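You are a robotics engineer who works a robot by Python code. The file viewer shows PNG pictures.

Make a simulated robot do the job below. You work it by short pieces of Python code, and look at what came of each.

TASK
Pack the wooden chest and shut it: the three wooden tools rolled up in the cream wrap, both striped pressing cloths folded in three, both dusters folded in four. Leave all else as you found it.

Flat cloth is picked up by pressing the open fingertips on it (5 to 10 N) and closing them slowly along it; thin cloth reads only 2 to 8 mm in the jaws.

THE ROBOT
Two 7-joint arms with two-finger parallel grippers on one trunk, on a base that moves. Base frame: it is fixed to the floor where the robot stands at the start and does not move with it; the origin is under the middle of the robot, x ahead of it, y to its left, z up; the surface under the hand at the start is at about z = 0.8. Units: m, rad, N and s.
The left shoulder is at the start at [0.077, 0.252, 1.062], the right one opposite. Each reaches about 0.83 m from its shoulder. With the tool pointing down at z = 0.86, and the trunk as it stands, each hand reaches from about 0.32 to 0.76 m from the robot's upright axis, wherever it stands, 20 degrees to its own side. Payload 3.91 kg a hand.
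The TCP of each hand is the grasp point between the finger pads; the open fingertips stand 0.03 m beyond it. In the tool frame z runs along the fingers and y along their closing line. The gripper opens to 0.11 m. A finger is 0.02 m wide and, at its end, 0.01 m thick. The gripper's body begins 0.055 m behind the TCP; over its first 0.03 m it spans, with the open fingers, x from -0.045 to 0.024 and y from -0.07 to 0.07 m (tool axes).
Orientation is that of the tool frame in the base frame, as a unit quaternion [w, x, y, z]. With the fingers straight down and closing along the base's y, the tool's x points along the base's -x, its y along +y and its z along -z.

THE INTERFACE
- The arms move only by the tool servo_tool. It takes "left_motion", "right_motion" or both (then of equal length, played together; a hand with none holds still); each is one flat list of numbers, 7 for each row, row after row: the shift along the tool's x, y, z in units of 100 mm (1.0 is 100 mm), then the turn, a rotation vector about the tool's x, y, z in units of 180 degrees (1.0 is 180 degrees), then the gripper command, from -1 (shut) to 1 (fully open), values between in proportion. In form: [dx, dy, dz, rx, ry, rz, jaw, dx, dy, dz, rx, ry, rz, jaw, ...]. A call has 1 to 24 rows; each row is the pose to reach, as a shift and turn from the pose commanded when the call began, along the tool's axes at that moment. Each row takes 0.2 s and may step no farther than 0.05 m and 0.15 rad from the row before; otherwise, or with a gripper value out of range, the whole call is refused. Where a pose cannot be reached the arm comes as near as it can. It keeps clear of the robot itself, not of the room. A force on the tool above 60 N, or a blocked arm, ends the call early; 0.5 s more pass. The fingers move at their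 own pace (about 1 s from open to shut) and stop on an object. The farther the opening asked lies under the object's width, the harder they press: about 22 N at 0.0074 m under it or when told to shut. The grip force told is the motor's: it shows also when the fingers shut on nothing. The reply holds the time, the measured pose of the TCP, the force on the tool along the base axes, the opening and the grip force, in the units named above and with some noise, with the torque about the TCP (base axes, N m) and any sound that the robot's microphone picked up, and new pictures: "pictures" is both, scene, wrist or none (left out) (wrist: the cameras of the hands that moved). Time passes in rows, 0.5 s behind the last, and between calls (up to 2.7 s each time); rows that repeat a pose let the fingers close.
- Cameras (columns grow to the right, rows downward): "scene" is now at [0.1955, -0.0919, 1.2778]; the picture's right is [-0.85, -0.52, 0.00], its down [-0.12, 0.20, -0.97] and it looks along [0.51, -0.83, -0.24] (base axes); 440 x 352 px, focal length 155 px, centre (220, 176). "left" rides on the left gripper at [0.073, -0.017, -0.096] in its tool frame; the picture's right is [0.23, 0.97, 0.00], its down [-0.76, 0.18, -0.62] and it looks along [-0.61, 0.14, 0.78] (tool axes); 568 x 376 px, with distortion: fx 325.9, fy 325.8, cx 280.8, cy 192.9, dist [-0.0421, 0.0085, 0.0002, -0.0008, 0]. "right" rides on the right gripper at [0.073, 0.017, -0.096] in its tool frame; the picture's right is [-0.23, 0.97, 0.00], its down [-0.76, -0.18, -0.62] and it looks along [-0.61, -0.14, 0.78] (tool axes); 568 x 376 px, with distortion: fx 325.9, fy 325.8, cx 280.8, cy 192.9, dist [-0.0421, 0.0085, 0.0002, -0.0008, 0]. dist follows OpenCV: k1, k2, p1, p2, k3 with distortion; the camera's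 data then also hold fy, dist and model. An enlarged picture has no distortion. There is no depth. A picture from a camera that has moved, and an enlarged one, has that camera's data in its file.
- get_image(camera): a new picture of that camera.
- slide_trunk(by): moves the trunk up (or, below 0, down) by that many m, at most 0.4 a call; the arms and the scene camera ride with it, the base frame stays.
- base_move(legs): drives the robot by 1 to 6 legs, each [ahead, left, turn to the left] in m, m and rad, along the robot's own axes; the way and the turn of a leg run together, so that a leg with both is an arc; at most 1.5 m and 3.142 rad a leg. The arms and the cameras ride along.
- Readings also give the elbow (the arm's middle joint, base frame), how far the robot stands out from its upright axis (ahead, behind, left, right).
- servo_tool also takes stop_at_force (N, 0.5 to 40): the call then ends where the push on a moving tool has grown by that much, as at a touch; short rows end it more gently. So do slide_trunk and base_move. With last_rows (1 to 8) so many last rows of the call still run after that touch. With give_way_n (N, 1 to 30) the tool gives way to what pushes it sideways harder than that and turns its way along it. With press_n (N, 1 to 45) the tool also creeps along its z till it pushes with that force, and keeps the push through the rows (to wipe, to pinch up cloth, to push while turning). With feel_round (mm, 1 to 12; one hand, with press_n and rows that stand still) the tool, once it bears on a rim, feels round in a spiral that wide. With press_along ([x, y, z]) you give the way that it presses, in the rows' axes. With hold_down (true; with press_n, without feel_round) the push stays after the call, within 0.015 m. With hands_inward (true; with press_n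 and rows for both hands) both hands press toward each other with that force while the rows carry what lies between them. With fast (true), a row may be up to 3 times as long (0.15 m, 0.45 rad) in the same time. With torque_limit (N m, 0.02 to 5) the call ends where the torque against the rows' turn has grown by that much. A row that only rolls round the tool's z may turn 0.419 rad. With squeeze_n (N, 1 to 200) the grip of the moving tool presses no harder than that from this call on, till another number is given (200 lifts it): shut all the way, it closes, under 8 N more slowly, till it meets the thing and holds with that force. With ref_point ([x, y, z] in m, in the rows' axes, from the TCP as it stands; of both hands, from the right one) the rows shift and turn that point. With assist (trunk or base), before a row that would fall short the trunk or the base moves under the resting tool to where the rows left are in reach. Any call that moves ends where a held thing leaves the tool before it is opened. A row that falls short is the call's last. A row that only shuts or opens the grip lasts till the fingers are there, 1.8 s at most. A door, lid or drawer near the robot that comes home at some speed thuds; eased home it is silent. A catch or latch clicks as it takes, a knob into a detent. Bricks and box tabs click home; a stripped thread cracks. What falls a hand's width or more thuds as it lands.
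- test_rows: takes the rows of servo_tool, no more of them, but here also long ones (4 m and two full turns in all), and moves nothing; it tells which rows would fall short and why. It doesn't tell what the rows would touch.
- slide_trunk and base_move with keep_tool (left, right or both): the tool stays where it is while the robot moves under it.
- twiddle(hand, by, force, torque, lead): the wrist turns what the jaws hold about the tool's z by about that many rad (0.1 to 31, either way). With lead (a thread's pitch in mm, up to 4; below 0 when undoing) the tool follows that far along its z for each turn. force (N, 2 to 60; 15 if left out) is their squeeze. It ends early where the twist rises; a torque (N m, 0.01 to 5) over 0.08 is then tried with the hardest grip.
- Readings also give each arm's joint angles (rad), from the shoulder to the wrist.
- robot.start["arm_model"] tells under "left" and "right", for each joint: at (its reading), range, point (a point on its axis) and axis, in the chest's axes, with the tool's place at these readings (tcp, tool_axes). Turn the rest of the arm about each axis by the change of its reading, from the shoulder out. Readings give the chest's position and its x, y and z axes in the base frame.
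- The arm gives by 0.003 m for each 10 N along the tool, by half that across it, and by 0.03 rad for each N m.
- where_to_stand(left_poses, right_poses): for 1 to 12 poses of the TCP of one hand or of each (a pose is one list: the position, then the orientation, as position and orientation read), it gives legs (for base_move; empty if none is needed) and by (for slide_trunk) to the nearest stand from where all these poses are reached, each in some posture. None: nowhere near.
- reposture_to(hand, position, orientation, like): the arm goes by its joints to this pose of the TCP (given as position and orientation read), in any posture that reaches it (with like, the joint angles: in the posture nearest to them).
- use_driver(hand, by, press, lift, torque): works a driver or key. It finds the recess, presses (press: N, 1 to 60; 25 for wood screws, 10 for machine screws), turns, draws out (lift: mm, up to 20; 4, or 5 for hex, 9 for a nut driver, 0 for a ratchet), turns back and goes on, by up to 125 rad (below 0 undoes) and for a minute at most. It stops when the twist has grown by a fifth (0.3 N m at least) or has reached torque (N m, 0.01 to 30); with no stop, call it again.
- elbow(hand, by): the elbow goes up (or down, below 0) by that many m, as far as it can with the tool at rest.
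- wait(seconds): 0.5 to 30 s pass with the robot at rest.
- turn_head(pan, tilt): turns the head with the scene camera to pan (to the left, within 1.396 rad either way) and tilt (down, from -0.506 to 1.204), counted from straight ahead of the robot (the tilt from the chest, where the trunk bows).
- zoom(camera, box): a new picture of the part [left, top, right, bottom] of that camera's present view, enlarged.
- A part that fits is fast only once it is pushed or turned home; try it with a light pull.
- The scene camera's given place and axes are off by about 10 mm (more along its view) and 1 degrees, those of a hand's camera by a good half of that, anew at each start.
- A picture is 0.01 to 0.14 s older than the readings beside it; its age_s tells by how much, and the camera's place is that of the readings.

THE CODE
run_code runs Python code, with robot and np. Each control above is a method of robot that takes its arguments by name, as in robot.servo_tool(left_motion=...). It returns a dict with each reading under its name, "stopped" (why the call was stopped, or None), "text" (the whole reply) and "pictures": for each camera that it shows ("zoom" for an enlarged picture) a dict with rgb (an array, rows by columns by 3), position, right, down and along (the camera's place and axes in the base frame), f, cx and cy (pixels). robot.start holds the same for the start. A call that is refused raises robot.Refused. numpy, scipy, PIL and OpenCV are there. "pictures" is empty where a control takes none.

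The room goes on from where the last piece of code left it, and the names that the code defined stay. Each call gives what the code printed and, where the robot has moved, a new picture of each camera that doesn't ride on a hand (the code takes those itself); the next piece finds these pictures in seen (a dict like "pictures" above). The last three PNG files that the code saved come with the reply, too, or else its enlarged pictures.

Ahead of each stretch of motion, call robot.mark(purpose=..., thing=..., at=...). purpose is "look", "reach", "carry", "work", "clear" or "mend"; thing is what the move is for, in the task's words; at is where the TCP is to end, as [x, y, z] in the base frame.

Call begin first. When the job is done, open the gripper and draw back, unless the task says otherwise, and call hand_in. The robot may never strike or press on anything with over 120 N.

Request:
begin()

```text
The code runs in /workdir/runs/start0.
t: 0.0
left_position: [0.4323, -0.0129, 1.2428]
left_orientation: [0.001, -0.001, 1.0, -0.002]
left_ft_force: [0.0, 0.0, 0.0]
left_ft_torque: [0.0, 0.0, 0.0]
left_opening: 0.11
left_finger_force: 0.1
left_joint angles: [2.862, 0.044, -1.429, 1.096, 2.196, -2.004, 1.25]
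left_elbow: [0.3231, 0.2371, 1.2871]
right_position: [0.2729, -0.3318, 1.3118]
right_orientation: [0.005, 0.002, 1.0, 0.001]
right_ft_force: [0.0, 0.0, 0.0]
right_ft_torque: [0.0, 0.0, 0.0]
right_opening: 0.11
right_finger_force: 0.1
right_joint angles: [0.852, 2.564, 0.405, 1.609, -0.426, 2.011, -2.738]
right_elbow: [0.0219, -0.4241, 1.3429]
trunk travel left (down, up): [-0.324, 0.19]
robot x, y, heading: [-0.0016, -0.0018, 0.0]
stands out: [0.48, 0.31, 0.31, 0.5]
chest position: [0.0603, -0.0003, 1.0725]
chest axes: [[0.8454, 0.0, -0.5341], [0.0, 1.0, 0.0], [0.5341, 0.0, 0.8454]]
head pan, tilt: [-1.019, 0.237]
at 0 s; pictures: scene
```

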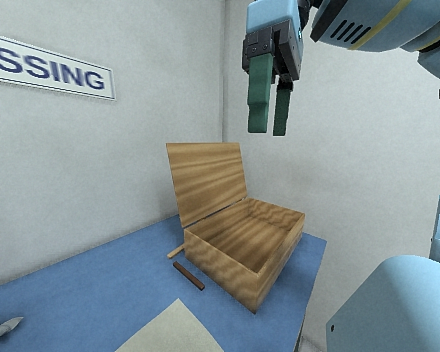

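```python
import json
s=robot.start
for k,v in s.items():
    if k not in('pictures','text'): print(k, v)
print(s['pictures'].keys())
for k,p in s['pictures'].items():
    print(k,{a:b for a,b in p.items() if a!='rgb'})
print([m for m in dir(robot) if not m.startswith('_')])
from PIL import Image
for c in ['left','right']:
    r=robot.get_image(camera=c)
    p=r['pictures'][c]
    print({a:b for a,b in p.items() if a!='rgb'})
    Image.fromarray(p['rgb']).save(c+'.png')
```

```text
stopped None
t 0.0
left_position [0.4323, -0.0129, 1.2428]
left_orientation [0.001, -0.001, 1.0, -0.002]
left_ft_force [0.0, 0.0, 0.0]
left_ft_torque [0.0, 0.0, 0.0]
left_opening 0.11
left_finger_force 0.1
left_joint angles [2.862, 0.044, -1.429, 1.096, 2.196, -2.004, 1.25]
left_elbow [0.3231, 0.2371, 1.2871]
right_position [0.2729, -0.3318, 1.3118]
right_orientation [0.005, 0.002, 1.0, 0.001]
right_ft_force [0.0, 0.0, 0.0]
right_ft_torque [0.0, 0.0, 0.0]
right_opening 0.11
right_finger_force 0.1
right_joint angles [0.852, 2.564, 0.405, 1.609, -0.426, 2.011, -2.738]
right_elbow [0.0219, -0.4241, 1.3429]
trunk travel left (down, up) [-0.324, 0.19]
robot x, y, heading [-0.0016, -0.0018, 0.0]
stands out [0.48, 0.31, 0.31, 0.5]
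chest position [0.0603, -0.0003, 1.0725]
chest axes [[0.8454, 0.0, -0.5341], [0.0, 1.0, 0.0], [0.5341, 0.0, 0.8454]]
head pan, tilt [-1.019, 0.237]
arm_model {'left': {'at': [2.86234, 0.04433, -1.42873, 1.09589, 2.19493, -2.00451, 1.25018], 'range': [[-1.15192, 2.96706], [-0.40143, 2.56563], [-2.56563, 2.56563], [0.03491, 2.51327], [-2.86234, 2.86234], [-2.00713, 2.00713], [-3.00197, 3.00197]], 'point': [[0.02, 0.182, 0.0], [0.02, 0.252, 0.0], [0.0475, 0.2564, 0.0959], [0.1079, 0.2371, 0.322], [0.1185, 0.1673, 0.3968], [0.1218, -0.0122, 0.5036], [0.1512, -0.0124, 0.4572]], 'axis': [[0.0, -1.0, 0.0], [-0.9613, 0.0, 0.2756], [-0.2753, -0.0442, -0.9603], [0.9533, -0.1414, -0.2668], [-0.0156, 0.8593, -0.5112], [-0.8018, -0.3163, -0.5071], [-0.5356, 0.0037, 0.8445]], 'slides': [False, False, False, False, False, False, False], 'tcp': [0.2235, -0.0129, 0.3431], 'tool_axes': [[-0.8445, -0.0013, -0.5356], [0.0009, 1.0, -0.0038], [0.5356, -0.0037, -0.8445]]}, 'right': {'at': [0.8512, 2.56424, 0.40561, 1.60902, -0.42603, 2.01149, -2.73929], 'range': [[-1.15192, 2.96706], [-0.40143, 2.56563], [-2.56563, 2.56563], [0.03491, 2.51327], [-2.86234, 2.86234], [-2.00713, 2.00713], [-3.00197, 3.00197]], 'point': [[0.02, -0.182, 0.0], [0.02, -0.252, 0.0], [-0.0429, -0.3065, 0.0551], [-0.1764, -0.4237, 0.2088], [-0.1488, -0.4052, 0.306], [-0.0512, -0.3318, 0.4755], [-0.0213, -0.3318, 0.4294]], 'axis': [[0.0, -1.0, 0.0], [-0.6591, 0.0, -0.752], [-0.6301, -0.5458, 0.5523], [-0.6373, 0.7699, 0.0338], [0.4674, 0.3512, 0.8113], [-0.327, 0.9213, -0.2104], [0.5435, 0.0012, -0.8394]], 'slides': [False, False, False, False, False, False, False], 'tcp': [0.0521, -0.3316, 0.316], 'tool_axes': [[-0.8394, 0.003, -0.5435], [0.0018, 1.0, 0.0026], [0.5435, 0.0012, -0.8394]]}}
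dict_keys(['scene', 'right', 'left'])
scene {'position': array([ 0.1955, -0.0919,  1.2778]), 'right': array([-0.8514, -0.5246,  0.    ]), 'down': array([-0.1237,  0.2007, -0.9718]), 'along': array([ 0.5098, -0.8273, -0.2358]), 'f': 154.7, 'cx': 220.0, 'cy': 176.0, 'age_s': 0.044}
right {'position': array([ 0.2   , -0.3144,  1.4076]), 'right': array([0.2298, 0.9733, 0.0035]), 'down': array([ 0.7536, -0.1802,  0.6322]), 'along': array([ 0.6159, -0.1426, -0.7748]), 'f': 325.9, 'cx': 280.8, 'cy': 192.9, 'fy': 325.8, 'dist': array([-0.0421,  0.0085,  0.0002, -0.0008,  0.    ]), 'model': 'radial', 'age_s': 0.017}
left {'position': array([ 0.3597, -0.0301,  1.3381]), 'right': array([-0.2288,  0.9734, -0.0043]), 'down': array([0.7598, 0.1813, 0.6244]), 'along': array([ 0.6086,  0.1396, -0.7811]), 'f': 325.9, 'cx': 280.8, 'cy': 192.9, 'fy': 325.8, 'dist': array([-0.0421,  0.0085,  0.0002, -0.0008,  0.    ]), 'model': 'radial', 'age_s': 0.018}
['Refused', 'start']
{'position': array([ 0.3597, -0.0301,  1.3381]), 'right': array([-0.2288,  0.9734, -0.0043]), 'down': array([0.7598, 0.1813, 0.6244]), 'along': array([ 0.6086,  0.1396, -0.7811]), 'f': 325.9, 'cx': 280.8, 'cy': 192.9, 'fy': 325.8, 'dist': array([-0.0421,  0.0085,  0.0002, -0.0008,  0.    ]), 'model': 'radial', 'age_s': 0.018}
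{'position': array([ 0.2   , -0.3144,  1.4076]), 'right': array([0.2298, 0.9733, 0.0035]), 'down': array([ 0.7536, -0.1802,  0.6322]), 'along': array([ 0.6159, -0.1426, -0.7748]), 'f': 325.9, 'cx': 280.8, 'cy': 192.9, 'fy': 325.8, 'dist': array([-0.0421,  0.0085,  0.0002, -0.0008,  0.    ]), 'model': 'radial', 'age_s': 0.017}
at 0 s; pictures: left.png, right.png
```

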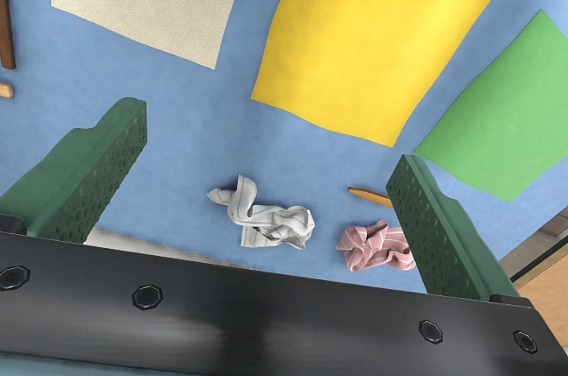

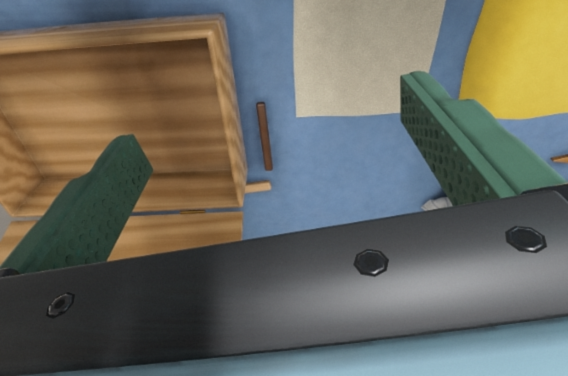

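```python
import cv2, pickle, os
robot.mark(purpose="look", thing="table with chest, wrap, cloths and dusters", at=[0.4323,-0.0129,1.2428])
SC=[]
def sv(p,name,scale=2):
    im=Image.fromarray(p['rgb'])
    if scale!=1: im=im.resize((int(im.width*scale),int(im.height*scale)),Image.LANCZOS)
    im.save(name)
r=robot.turn_head(pan=0.0,tilt=0.35)
print(r['text'])
p=r['pictures']['scene']; SC.append(p); sv(p,'s0.png',3)
print({a:b for a,b in p.items() if a!='rgb'})
```

```text
t: 1.7
left_position: [0.4323, -0.0129, 1.2428]
left_orientation: [0.001, -0.001, 1.0, -0.002]
left_ft_force: [0.0, -0.1, 0.1]
left_ft_torque: [0.01, 0.0, 0.0]
left_opening: 0.11
left_finger_force: 0.0
left_joint angles: [2.862, 0.044, -1.429, 1.096, 2.196, -2.004, 1.25]
left_elbow: [0.3231, 0.2371, 1.2871]
right_position: [0.2729, -0.3318, 1.3118]
right_orientation: [0.005, 0.002, 1.0, 0.001]
right_ft_force: [0.1, 0.0, 0.0]
right_ft_torque: [0.0, 0.02, 0.0]
right_opening: 0.11
right_finger_force: 0.1
right_joint angles: [0.852, 2.564, 0.405, 1.609, -0.426, 2.011, -2.738]
right_elbow: [0.0219, -0.4241, 1.3429]
trunk travel left (down, up): [-0.324, 0.19]
robot x, y, heading: [-0.0016, -0.0018, 0.0]
stands out: [0.48, 0.31, 0.31, 0.5]
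chest position: [0.0603, -0.0003, 1.0725]
chest axes: [[0.8454, 0.0, -0.5341], [0.0, 1.0, 0.0], [0.5341, 0.0, 0.8454]]
head pan, tilt: [-0.002, 0.351]
{'position': array([ 2.4610e-01, -1.0000e-04,  1.2656e+00]), 'right': array([-0.001, -1.   ,  0.   ]), 'down': array([-3.441e-01,  4.000e-04, -9.389e-01]), 'along': array([ 0.9389, -0.001 , -0.3441]), 'f': 154.7, 'cx': 220.0, 'cy': 176.0, 'age_s': 0.022}
at 2 s; pictures: scene, s0.png
```

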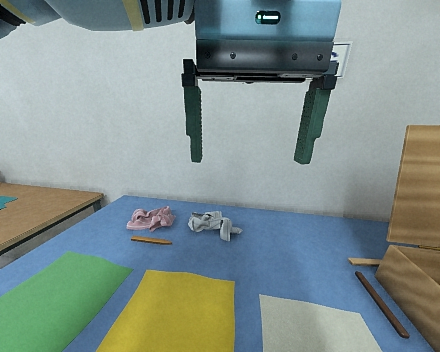

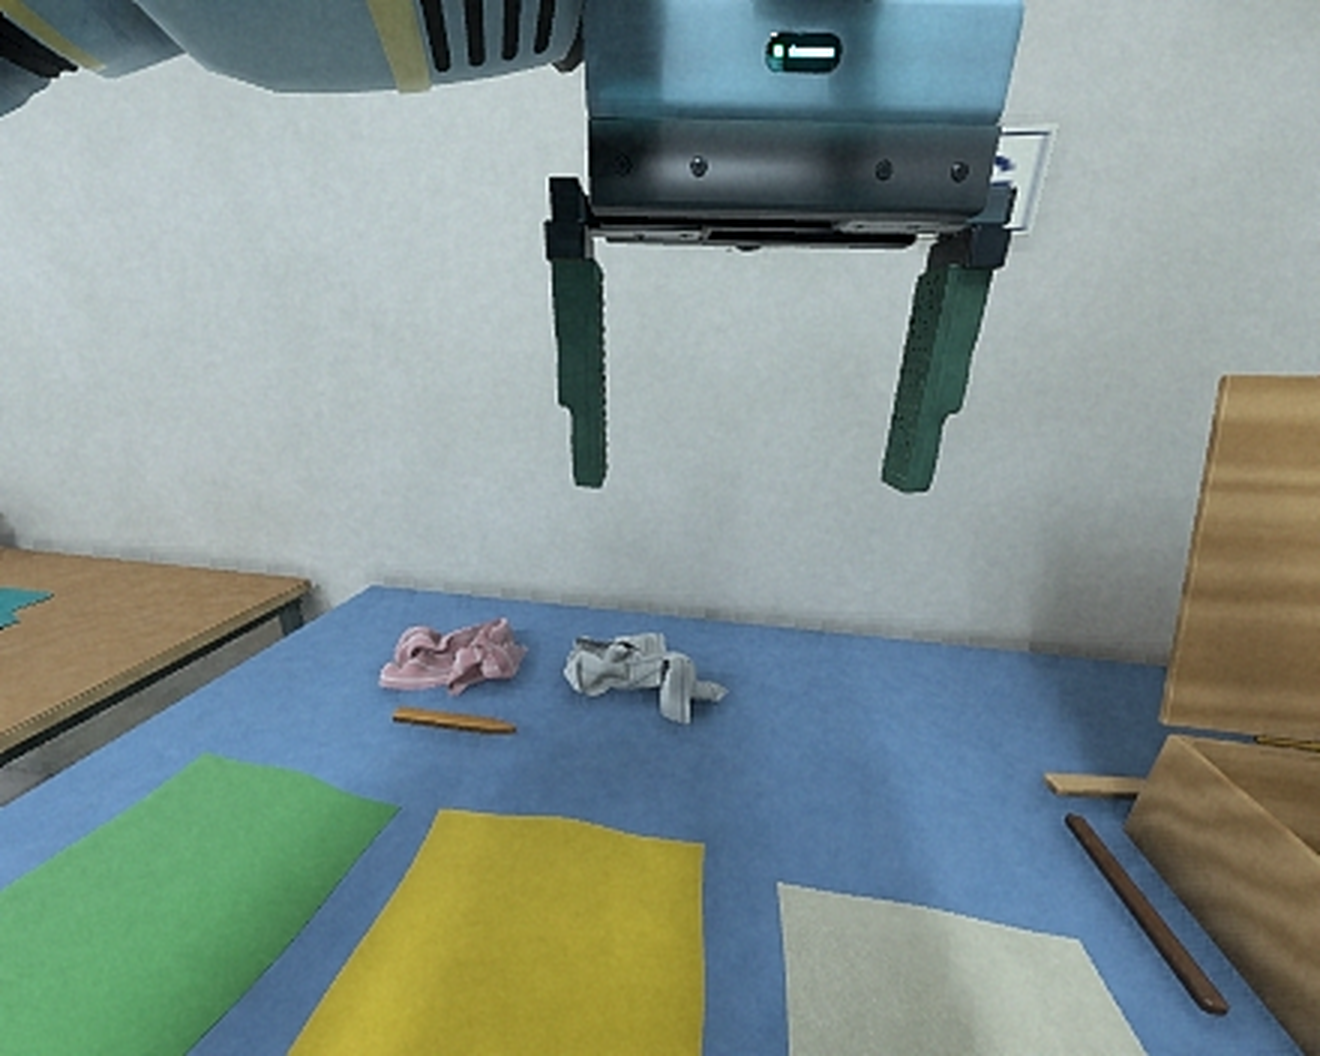

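```python
r=robot.turn_head(pan=0.0,tilt=0.95)
p=r['pictures']['scene']; SC.append(p); sv(p,'s1.png',3)
print({a:b for a,b in p.items() if a!='rgb'})
```

```text
{'position': array([ 0.2334, -0.    ,  1.226 ]), 'right': array([-0.001, -1.   ,  0.   ]), 'down': array([-6.732e-01,  6.000e-04, -7.394e-01]), 'along': array([ 7.394e-01, -7.000e-04, -6.733e-01]), 'f': 154.7, 'cx': 220.0, 'cy': 176.0, 'age_s': 0.047}
at 3 s; pictures: scene, s1.png
```

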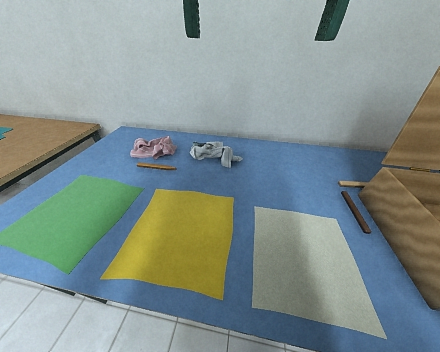

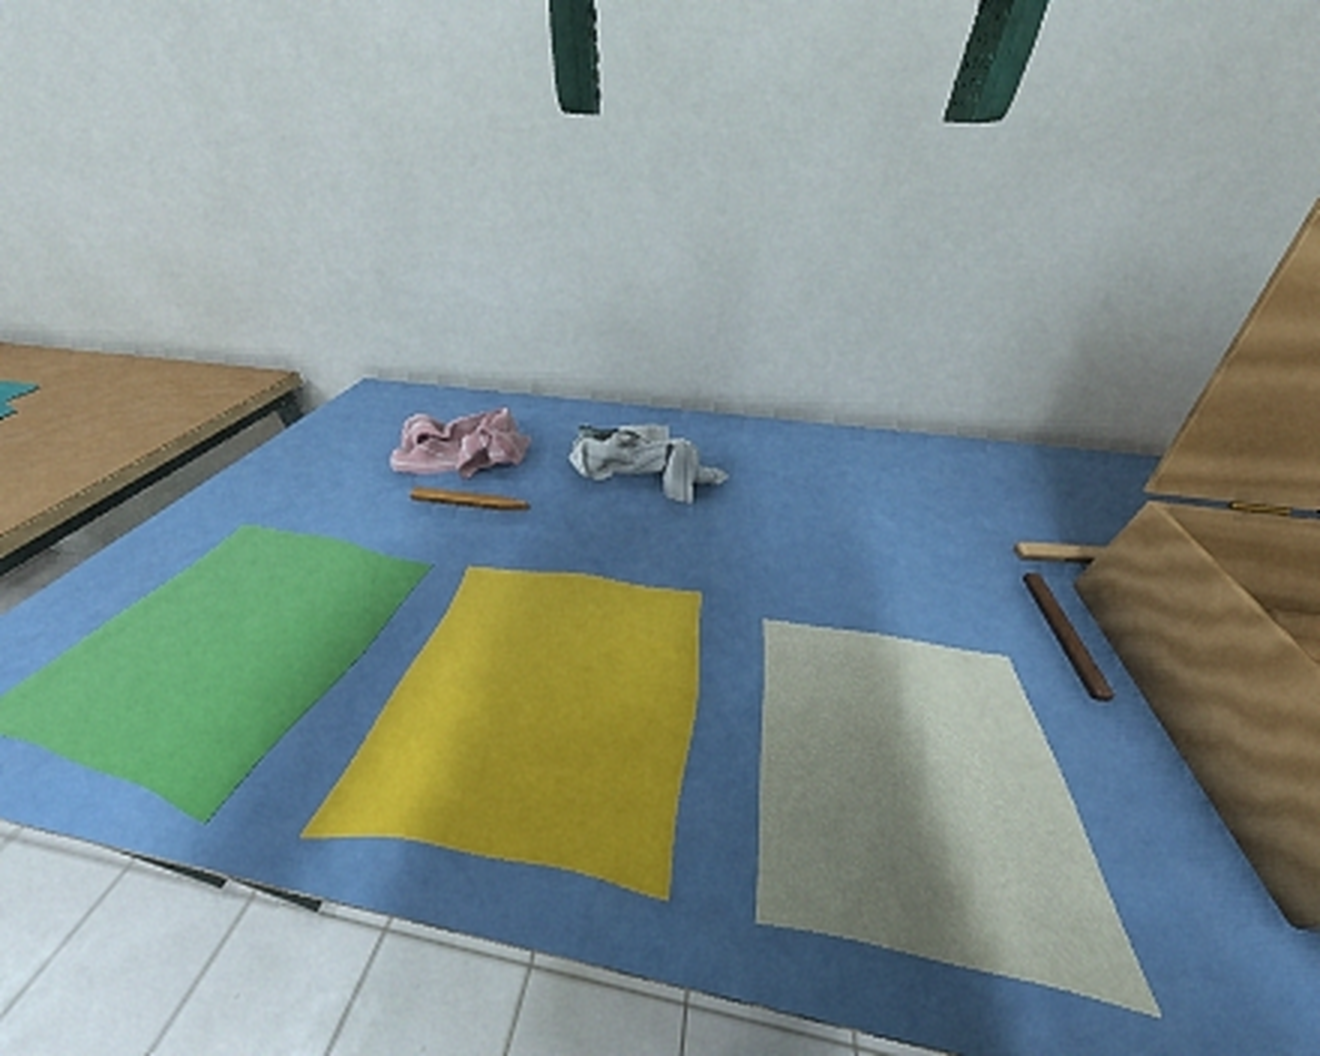

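```python
lib = r'''
import numpy as np, cv2
from PIL import Image, ImageDraw
from scipy.spatial.transform import Rotation as Rot
def ray(p,u,v):
    if p.get('dist') is not None and 'fy' in p:
        K=np.array([[p['f'],0,p['cx']],[0,p['fy'],p['cy']],[0,0,1.]])
        x,y=cv2.undistortPoints(np.array([[[u,v]]],float),K,np.array(p['dist'],float))[0,0]
    else:
        x=(u-p['cx'])/p['f']; y=(v-p['cy'])/p.get('fy',p['f'])
    d=np.array(p['along'])+x*np.array(p['right'])+y*np.array(p['down'])
    return np.array(p['position'],float), d/np.linalg.norm(d)
def hit(p,u,v,z):
    o,d=ray(p,u,v); t=(z-o[2])/d[2]; return o+t*d
def proj(p,X):
    X=np.atleast_2d(np.array(X,float))-np.array(p['position'])
    z=X@np.array(p['along']); x=X@np.array(p['right'])/z; y=X@np.array(p['down'])/z
    if p.get('dist') is not None and 'fy' in p:
        k1,k2,p1,p2,k3=p['dist']; r2=x*x+y*y
        r2c=np.minimum(r2,3.0)
        f=1+k1*r2c+k2*r2c**2+k3*r2c**3
        x,y=x*f+2*p1*x*y+p2*(r2+2*x*x), y*f+p1*(r2+2*y*y)+2*p2*x*y
    u=p['cx']+p['f']*x; v=p['cy']+p.get('fy',p['f'])*y
    u=np.where(z>0.01,u,-1e5)
    return np.stack([u,v],1)
def tri(obs):
    A=np.zeros((3,3)); b=np.zeros(3); R=[]
    for p,u,v in obs:
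        o,d=ray(p,u,v); M=np.eye(3)-np.outer(d,d); A+=M; b+=M@o; R.append((o,M))
    X=np.linalg.solve(A,b)
    return X,[float(np.linalg.norm(M@(X-o))) for o,M in R]
def ortho(p,z,x0,x1,y0,y1,res=0.001,name=None,grid=0.05,marks=None):
    # top view: up = +x, right = -y
    H=int(round((x1-x0)/res)); W=int(round((y1-y0)/res))
    xs=x1-(np.arange(H)+.5)*res; ys=y1-(np.arange(W)+.5)*res
    XX,YY=np.meshgrid(xs,ys,indexing='ij')
    P=np.stack([XX.ravel(),YY.ravel(),np.full(H*W,z)],1)
    uv=proj(p,P).astype(np.float32)-0.5
    im=cv2.remap(p['rgb'],uv[:,0].reshape(H,W),uv[:,1].reshape(H,W),cv2.INTER_CUBIC)
    if name:
        I=Image.fromarray(im).convert('RGBA'); O=Image.new('RGBA',I.size,(0,0,0,0)); D=ImageDraw.Draw(O)
        if grid:
            for gx in np.arange(np.ceil(x0/grid)*grid,x1,grid):
                r=(x1-gx)/res; D.line([(0,r),(W,r)],fill=(255,255,255,70)); D.text((2,r-11),'%.2f'%gx,fill=(255,0,0,255))
            for gy in np.arange(np.ceil(y0/grid)*grid,y1,grid):
                c=(y1-gy)/res; D.line([(c,0),(c,H)],fill=(255,255,255,70)); D.text((c+2,2),'%.2f'%gy,fill=(255,0,0,255))
        for m in (marks or []):
            c=(y1-m[1])/res; r=(x1-m[0])/res; D.ellipse([c-3,r-3,c+3,r+3],outline=(255,0,255,255))
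        Image.alpha_composite(I,O).convert('RGB').save(name)
    return im
'''
open('lib.py','w').write(lib); exec(lib)
p=SC[1]
ortho(p,0.8,0.1,1.3,-0.7,0.9,res=0.00125,name='o.png',grid=0.1)
z=robot.zoom(camera='scene',box=[120,120,250,185]); Z1=z['pictures']['zoom']; print(Z1['rgb'].shape,{a:b for a,b in Z1.items() if a!='rgb'}); sv(Z1,'z1.png',2)
z=robot.zoom(camera='scene',box=[320,160,420,240]); Z2=z['pictures']['zoom']; sv(Z2,'z2.png',2)
```

```text
(352, 440, 3) {'position': array([ 0.2334, -0.    ,  1.226 ]), 'right': array([-0.001, -1.   ,  0.   ]), 'down': array([-6.732e-01,  6.000e-04, -7.394e-01]), 'along': array([ 7.394e-01, -7.000e-04, -6.733e-01]), 'f': 523.6, 'cx': 338.5, 'cy': 255.5, 'age_s': 0.047}
at 3 s; pictures: o.png, z1.png, z2.png
```

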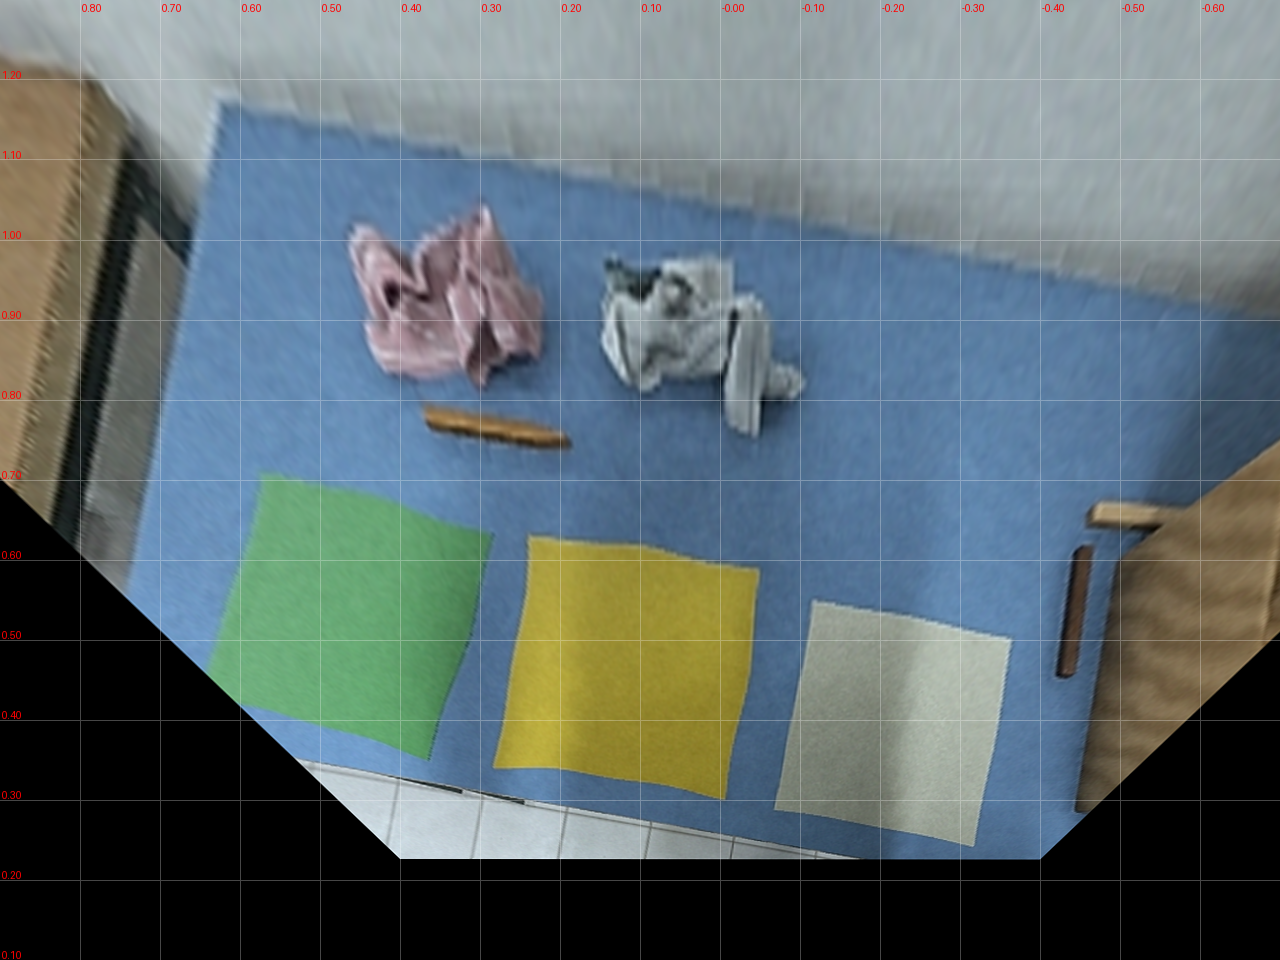

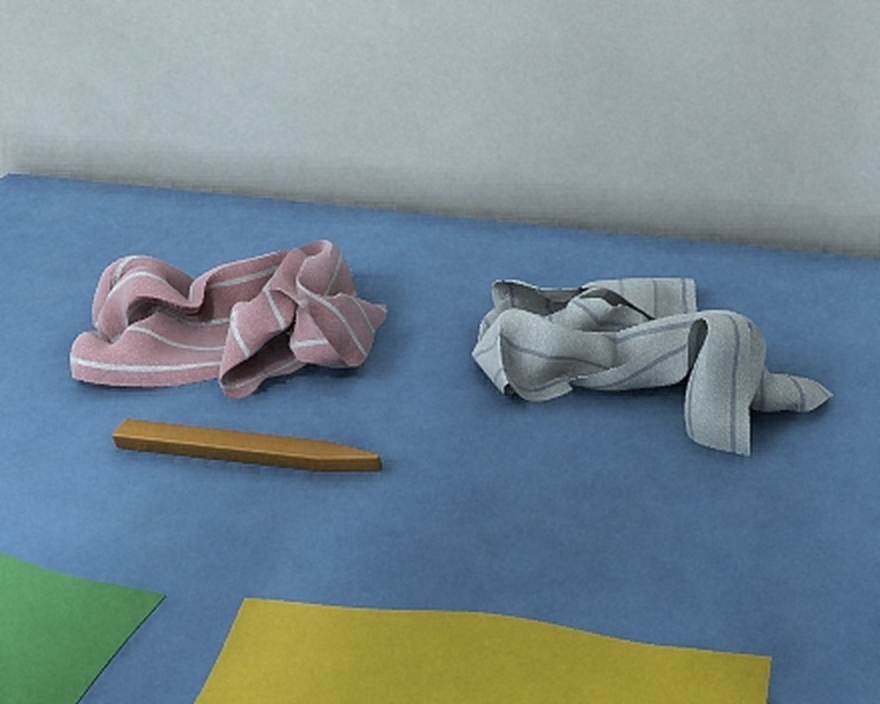

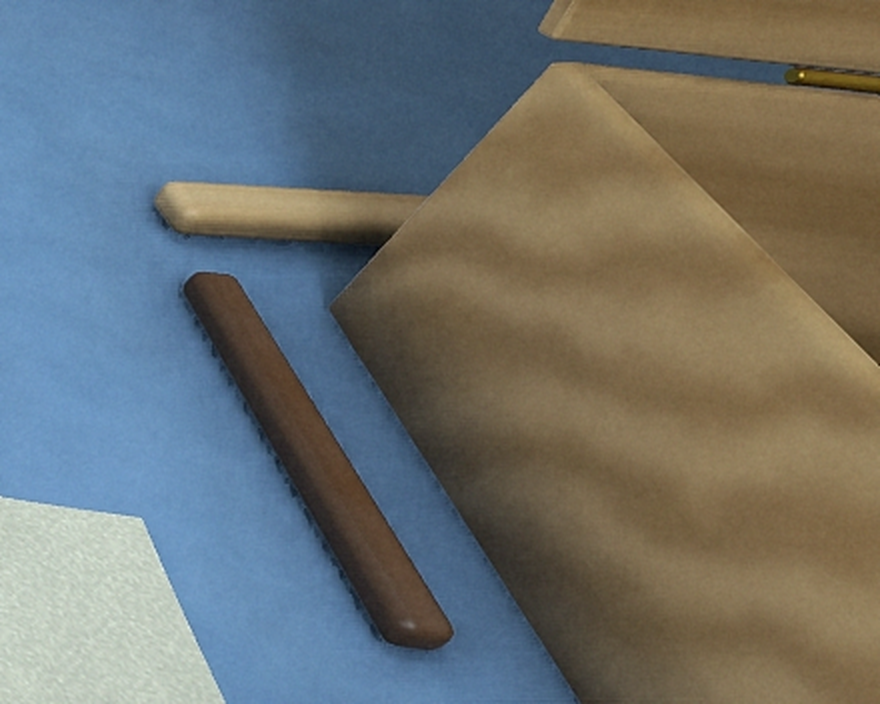

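```python
r=robot.turn_head(pan=0.95,tilt=0.75)
p=r['pictures']['scene']; SC.append(p); sv(p,'s2.png',3)
print({a:b for a,b in p.items() if a!='rgb'})
r=robot.turn_head(pan=-0.85,tilt=0.85)
p=r['pictures']['scene']; SC.append(p); sv(p,'s3.png',3)
print({a:b for a,b in p.items() if a!='rgb'})
```

```text
{'position': array([0.2333, 0.0027, 1.226 ]), 'right': array([ 0.0277, -0.9996,  0.    ]), 'down': array([-0.673 , -0.0187, -0.7394]), 'along': array([ 0.7391,  0.0205, -0.6733]), 'f': 154.7, 'cx': 220.0, 'cy': 176.0, 'age_s': 0.032}
{'position': array([2.3310e-01, 2.0000e-04, 1.2256e+00]), 'right': array([ 0.0011, -1.    ,  0.    ]), 'down': array([-6.764e-01, -7.000e-04, -7.365e-01]), 'along': array([ 0.7365,  0.0008, -0.6764]), 'f': 154.7, 'cx': 220.0, 'cy': 176.0, 'age_s': 0.017}
at 5 s; pictures: scene, s2.png, s3.png
```

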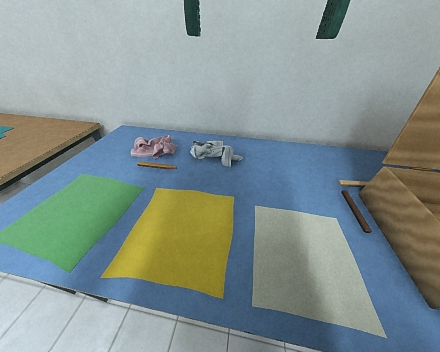

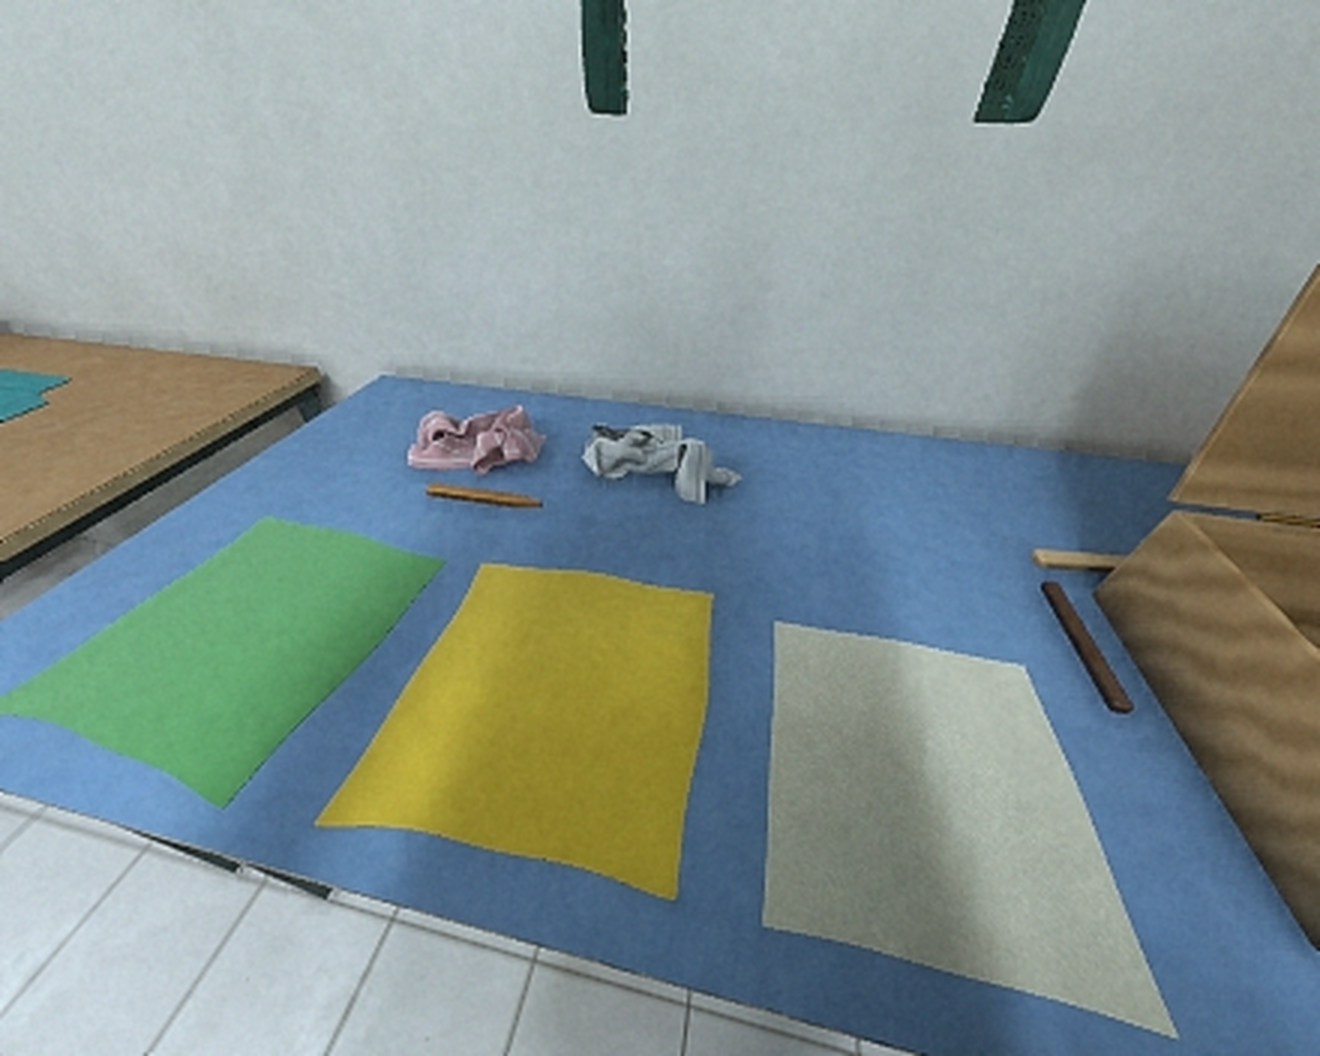

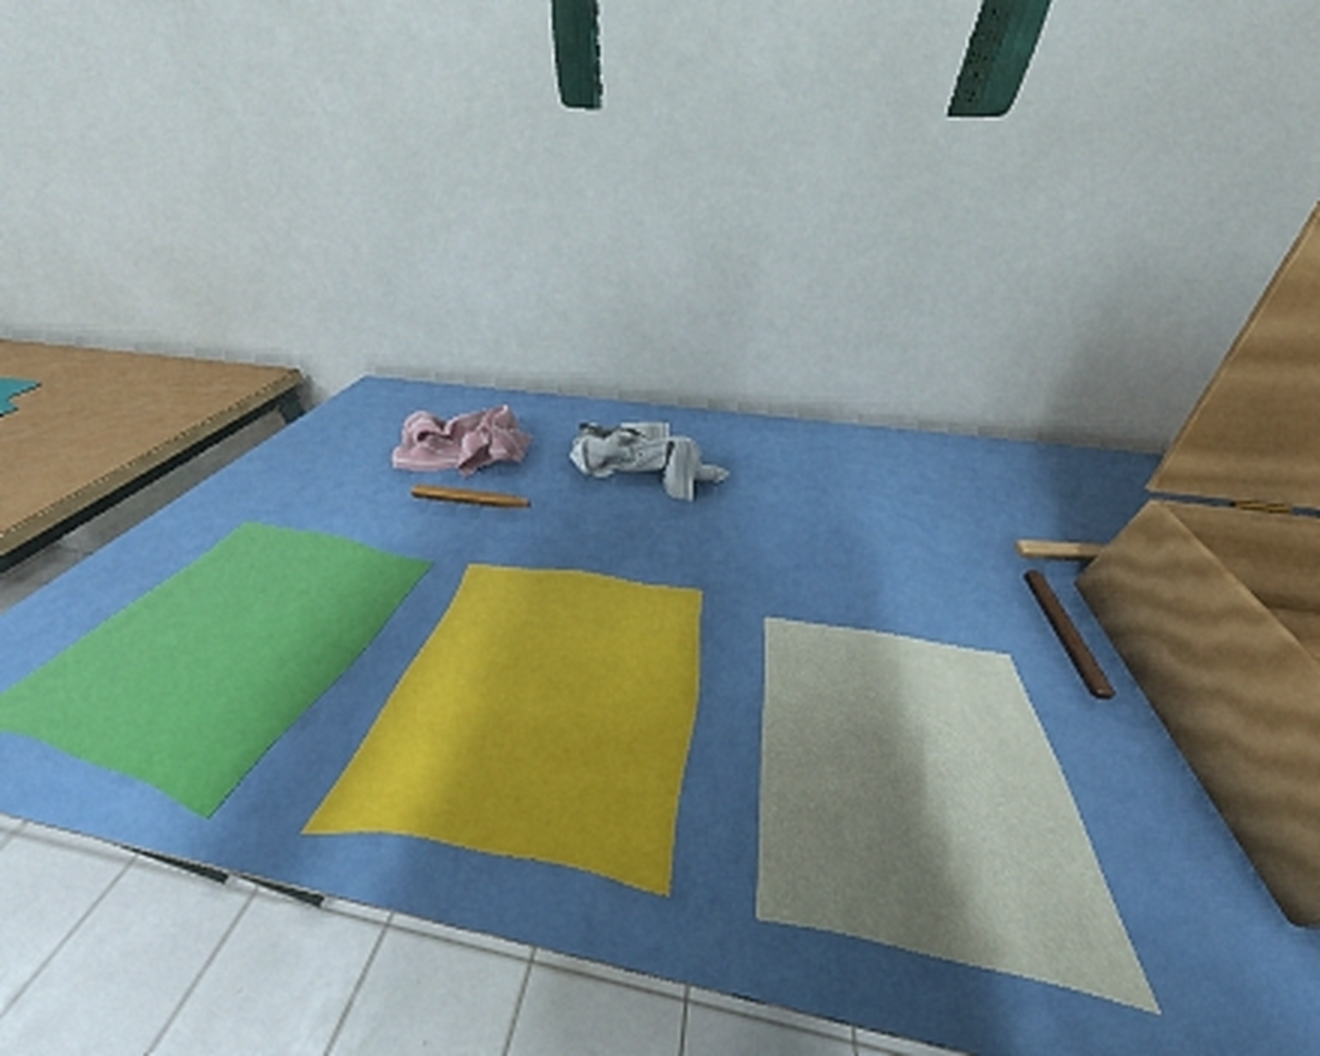

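```python
print(r['text']); print(r['stopped'])
```

```text
t: 5.0
left_position: [0.4323, -0.0129, 1.2428]
left_orientation: [0.001, -0.001, 1.0, -0.002]
left_ft_force: [0.0, -0.1, 0.1]
left_ft_torque: [0.02, 0.0, 0.0]
left_opening: 0.11
left_finger_force: 0.1
left_joint angles: [2.862, 0.044, -1.429, 1.096, 2.196, -2.004, 1.25]
left_elbow: [0.3231, 0.2371, 1.2871]
right_position: [0.2729, -0.3318, 1.3118]
right_orientation: [0.005, 0.002, 1.0, 0.001]
right_ft_force: [0.2, 0.0, 0.2]
right_ft_torque: [-0.01, 0.03, 0.0]
right_opening: 0.11
right_finger_force: 0.0
right_joint angles: [0.852, 2.564, 0.405, 1.609, -0.426, 2.011, -2.738]
right_elbow: [0.0219, -0.4241, 1.3429]
trunk travel left (down, up): [-0.324, 0.19]
robot x, y, heading: [-0.0016, -0.0018, 0.0]
stands out: [0.48, 0.31, 0.31, 0.5]
chest position: [0.0603, -0.0003, 1.0725]
chest axes: [[0.8454, 0.0, -0.5341], [0.0, 1.0, 0.0], [0.5341, 0.0, 0.8454]]
head pan, tilt: [0.002, 0.744]
cut short: leg 1
None
at 5 s; pictures: none, as the robot has not moved
```

```python
r=robot.turn_head(pan=-0.75,tilt=0.55)
print(r['text'][-200:])
p=r['pictures']['scene']; SC.append(p); sv(p,'s3.png',3)
print({a:b for a,b in p.items() if a!='rgb'})
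```

```text
-0.0018, 0.0]
stands out: [0.48, 0.31, 0.31, 0.5]
chest position: [0.0603, -0.0003, 1.0725]
chest axes: [[0.8454, 0.0, -0.5341], [0.0, 1.0, 0.0], [0.5341, 0.0, 0.8454]]
head pan, tilt: [-0.749, 0.55]
{'position': array([ 0.214 , -0.0699,  1.2448]), 'right': array([-0.681 , -0.7323,  0.    ]), 'down': array([-0.3822,  0.3554, -0.853 ]), 'along': array([ 0.6246, -0.5808, -0.522 ]), 'f': 154.7, 'cx': 220.0, 'cy': 176.0, 'age_s': 0.045}
at 7 s; pictures: scene, s3.png
```

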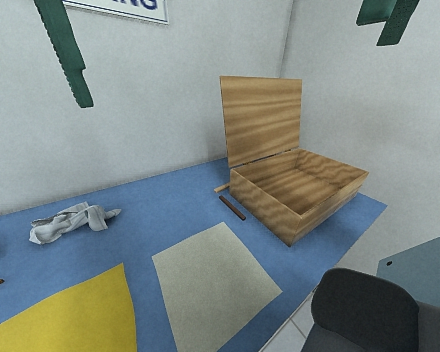

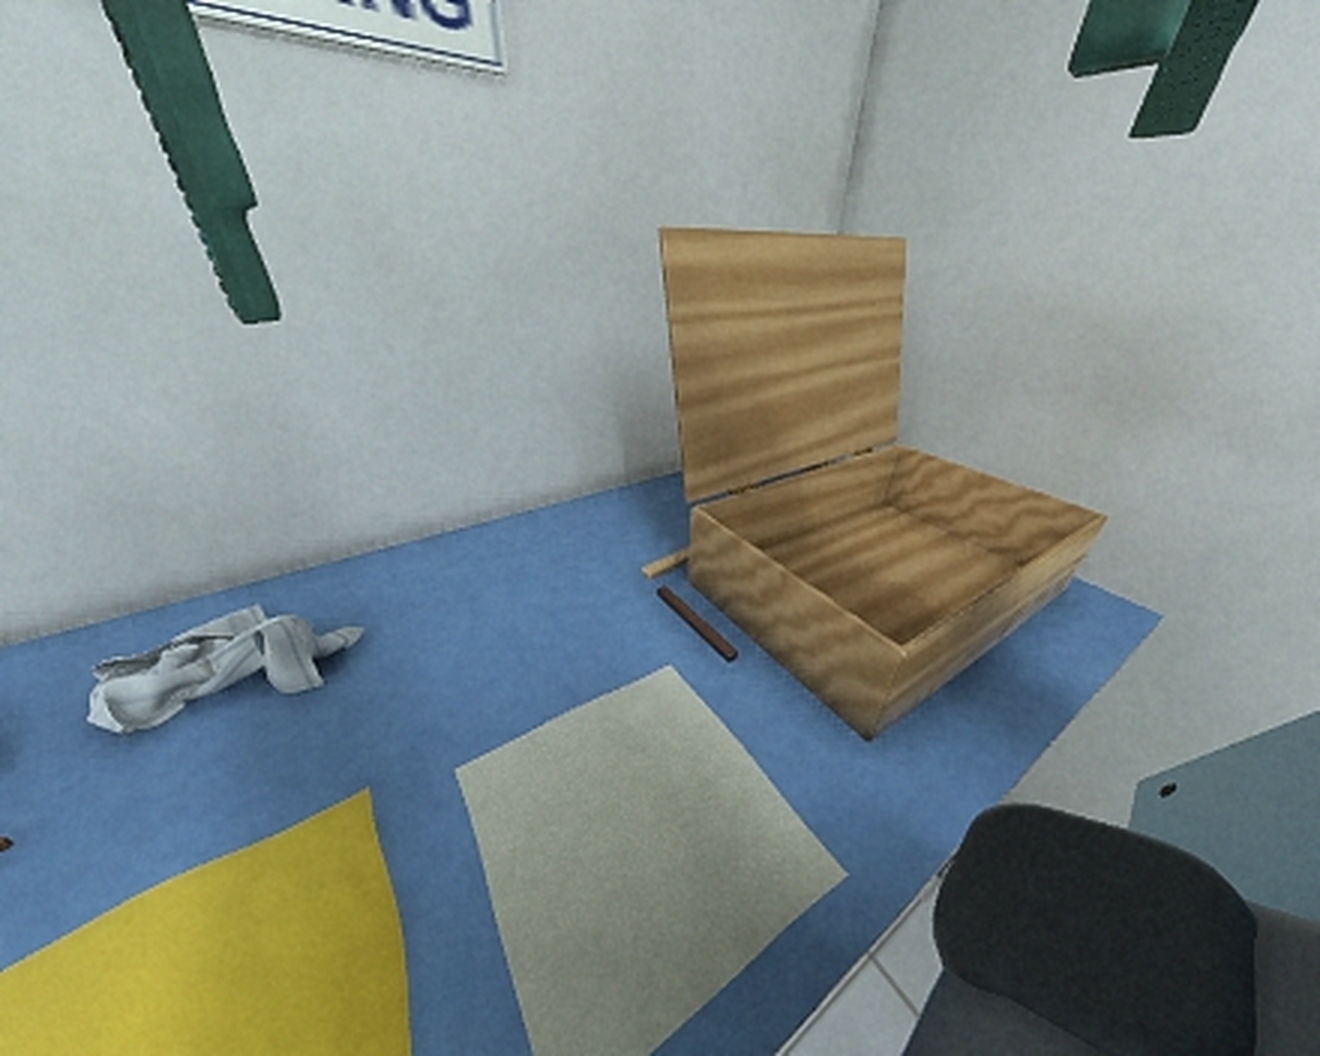

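```python
z=robot.zoom(camera='scene',box=[200,65,400,255]); Z3=z['pictures']['zoom']; sv(Z3,'z3.png',3); print(Z3['rgb'].shape)
R0=robot.get_image(camera='right')['pictures']['right']; sv(R0,'r0.png',2)
L0=robot.get_image(camera='left')['pictures']['left']; sv(L0,'l0.png',2)
```

```text
(352, 440, 3)
at 7 s; pictures: z3.png, r0.png, l0.png
```

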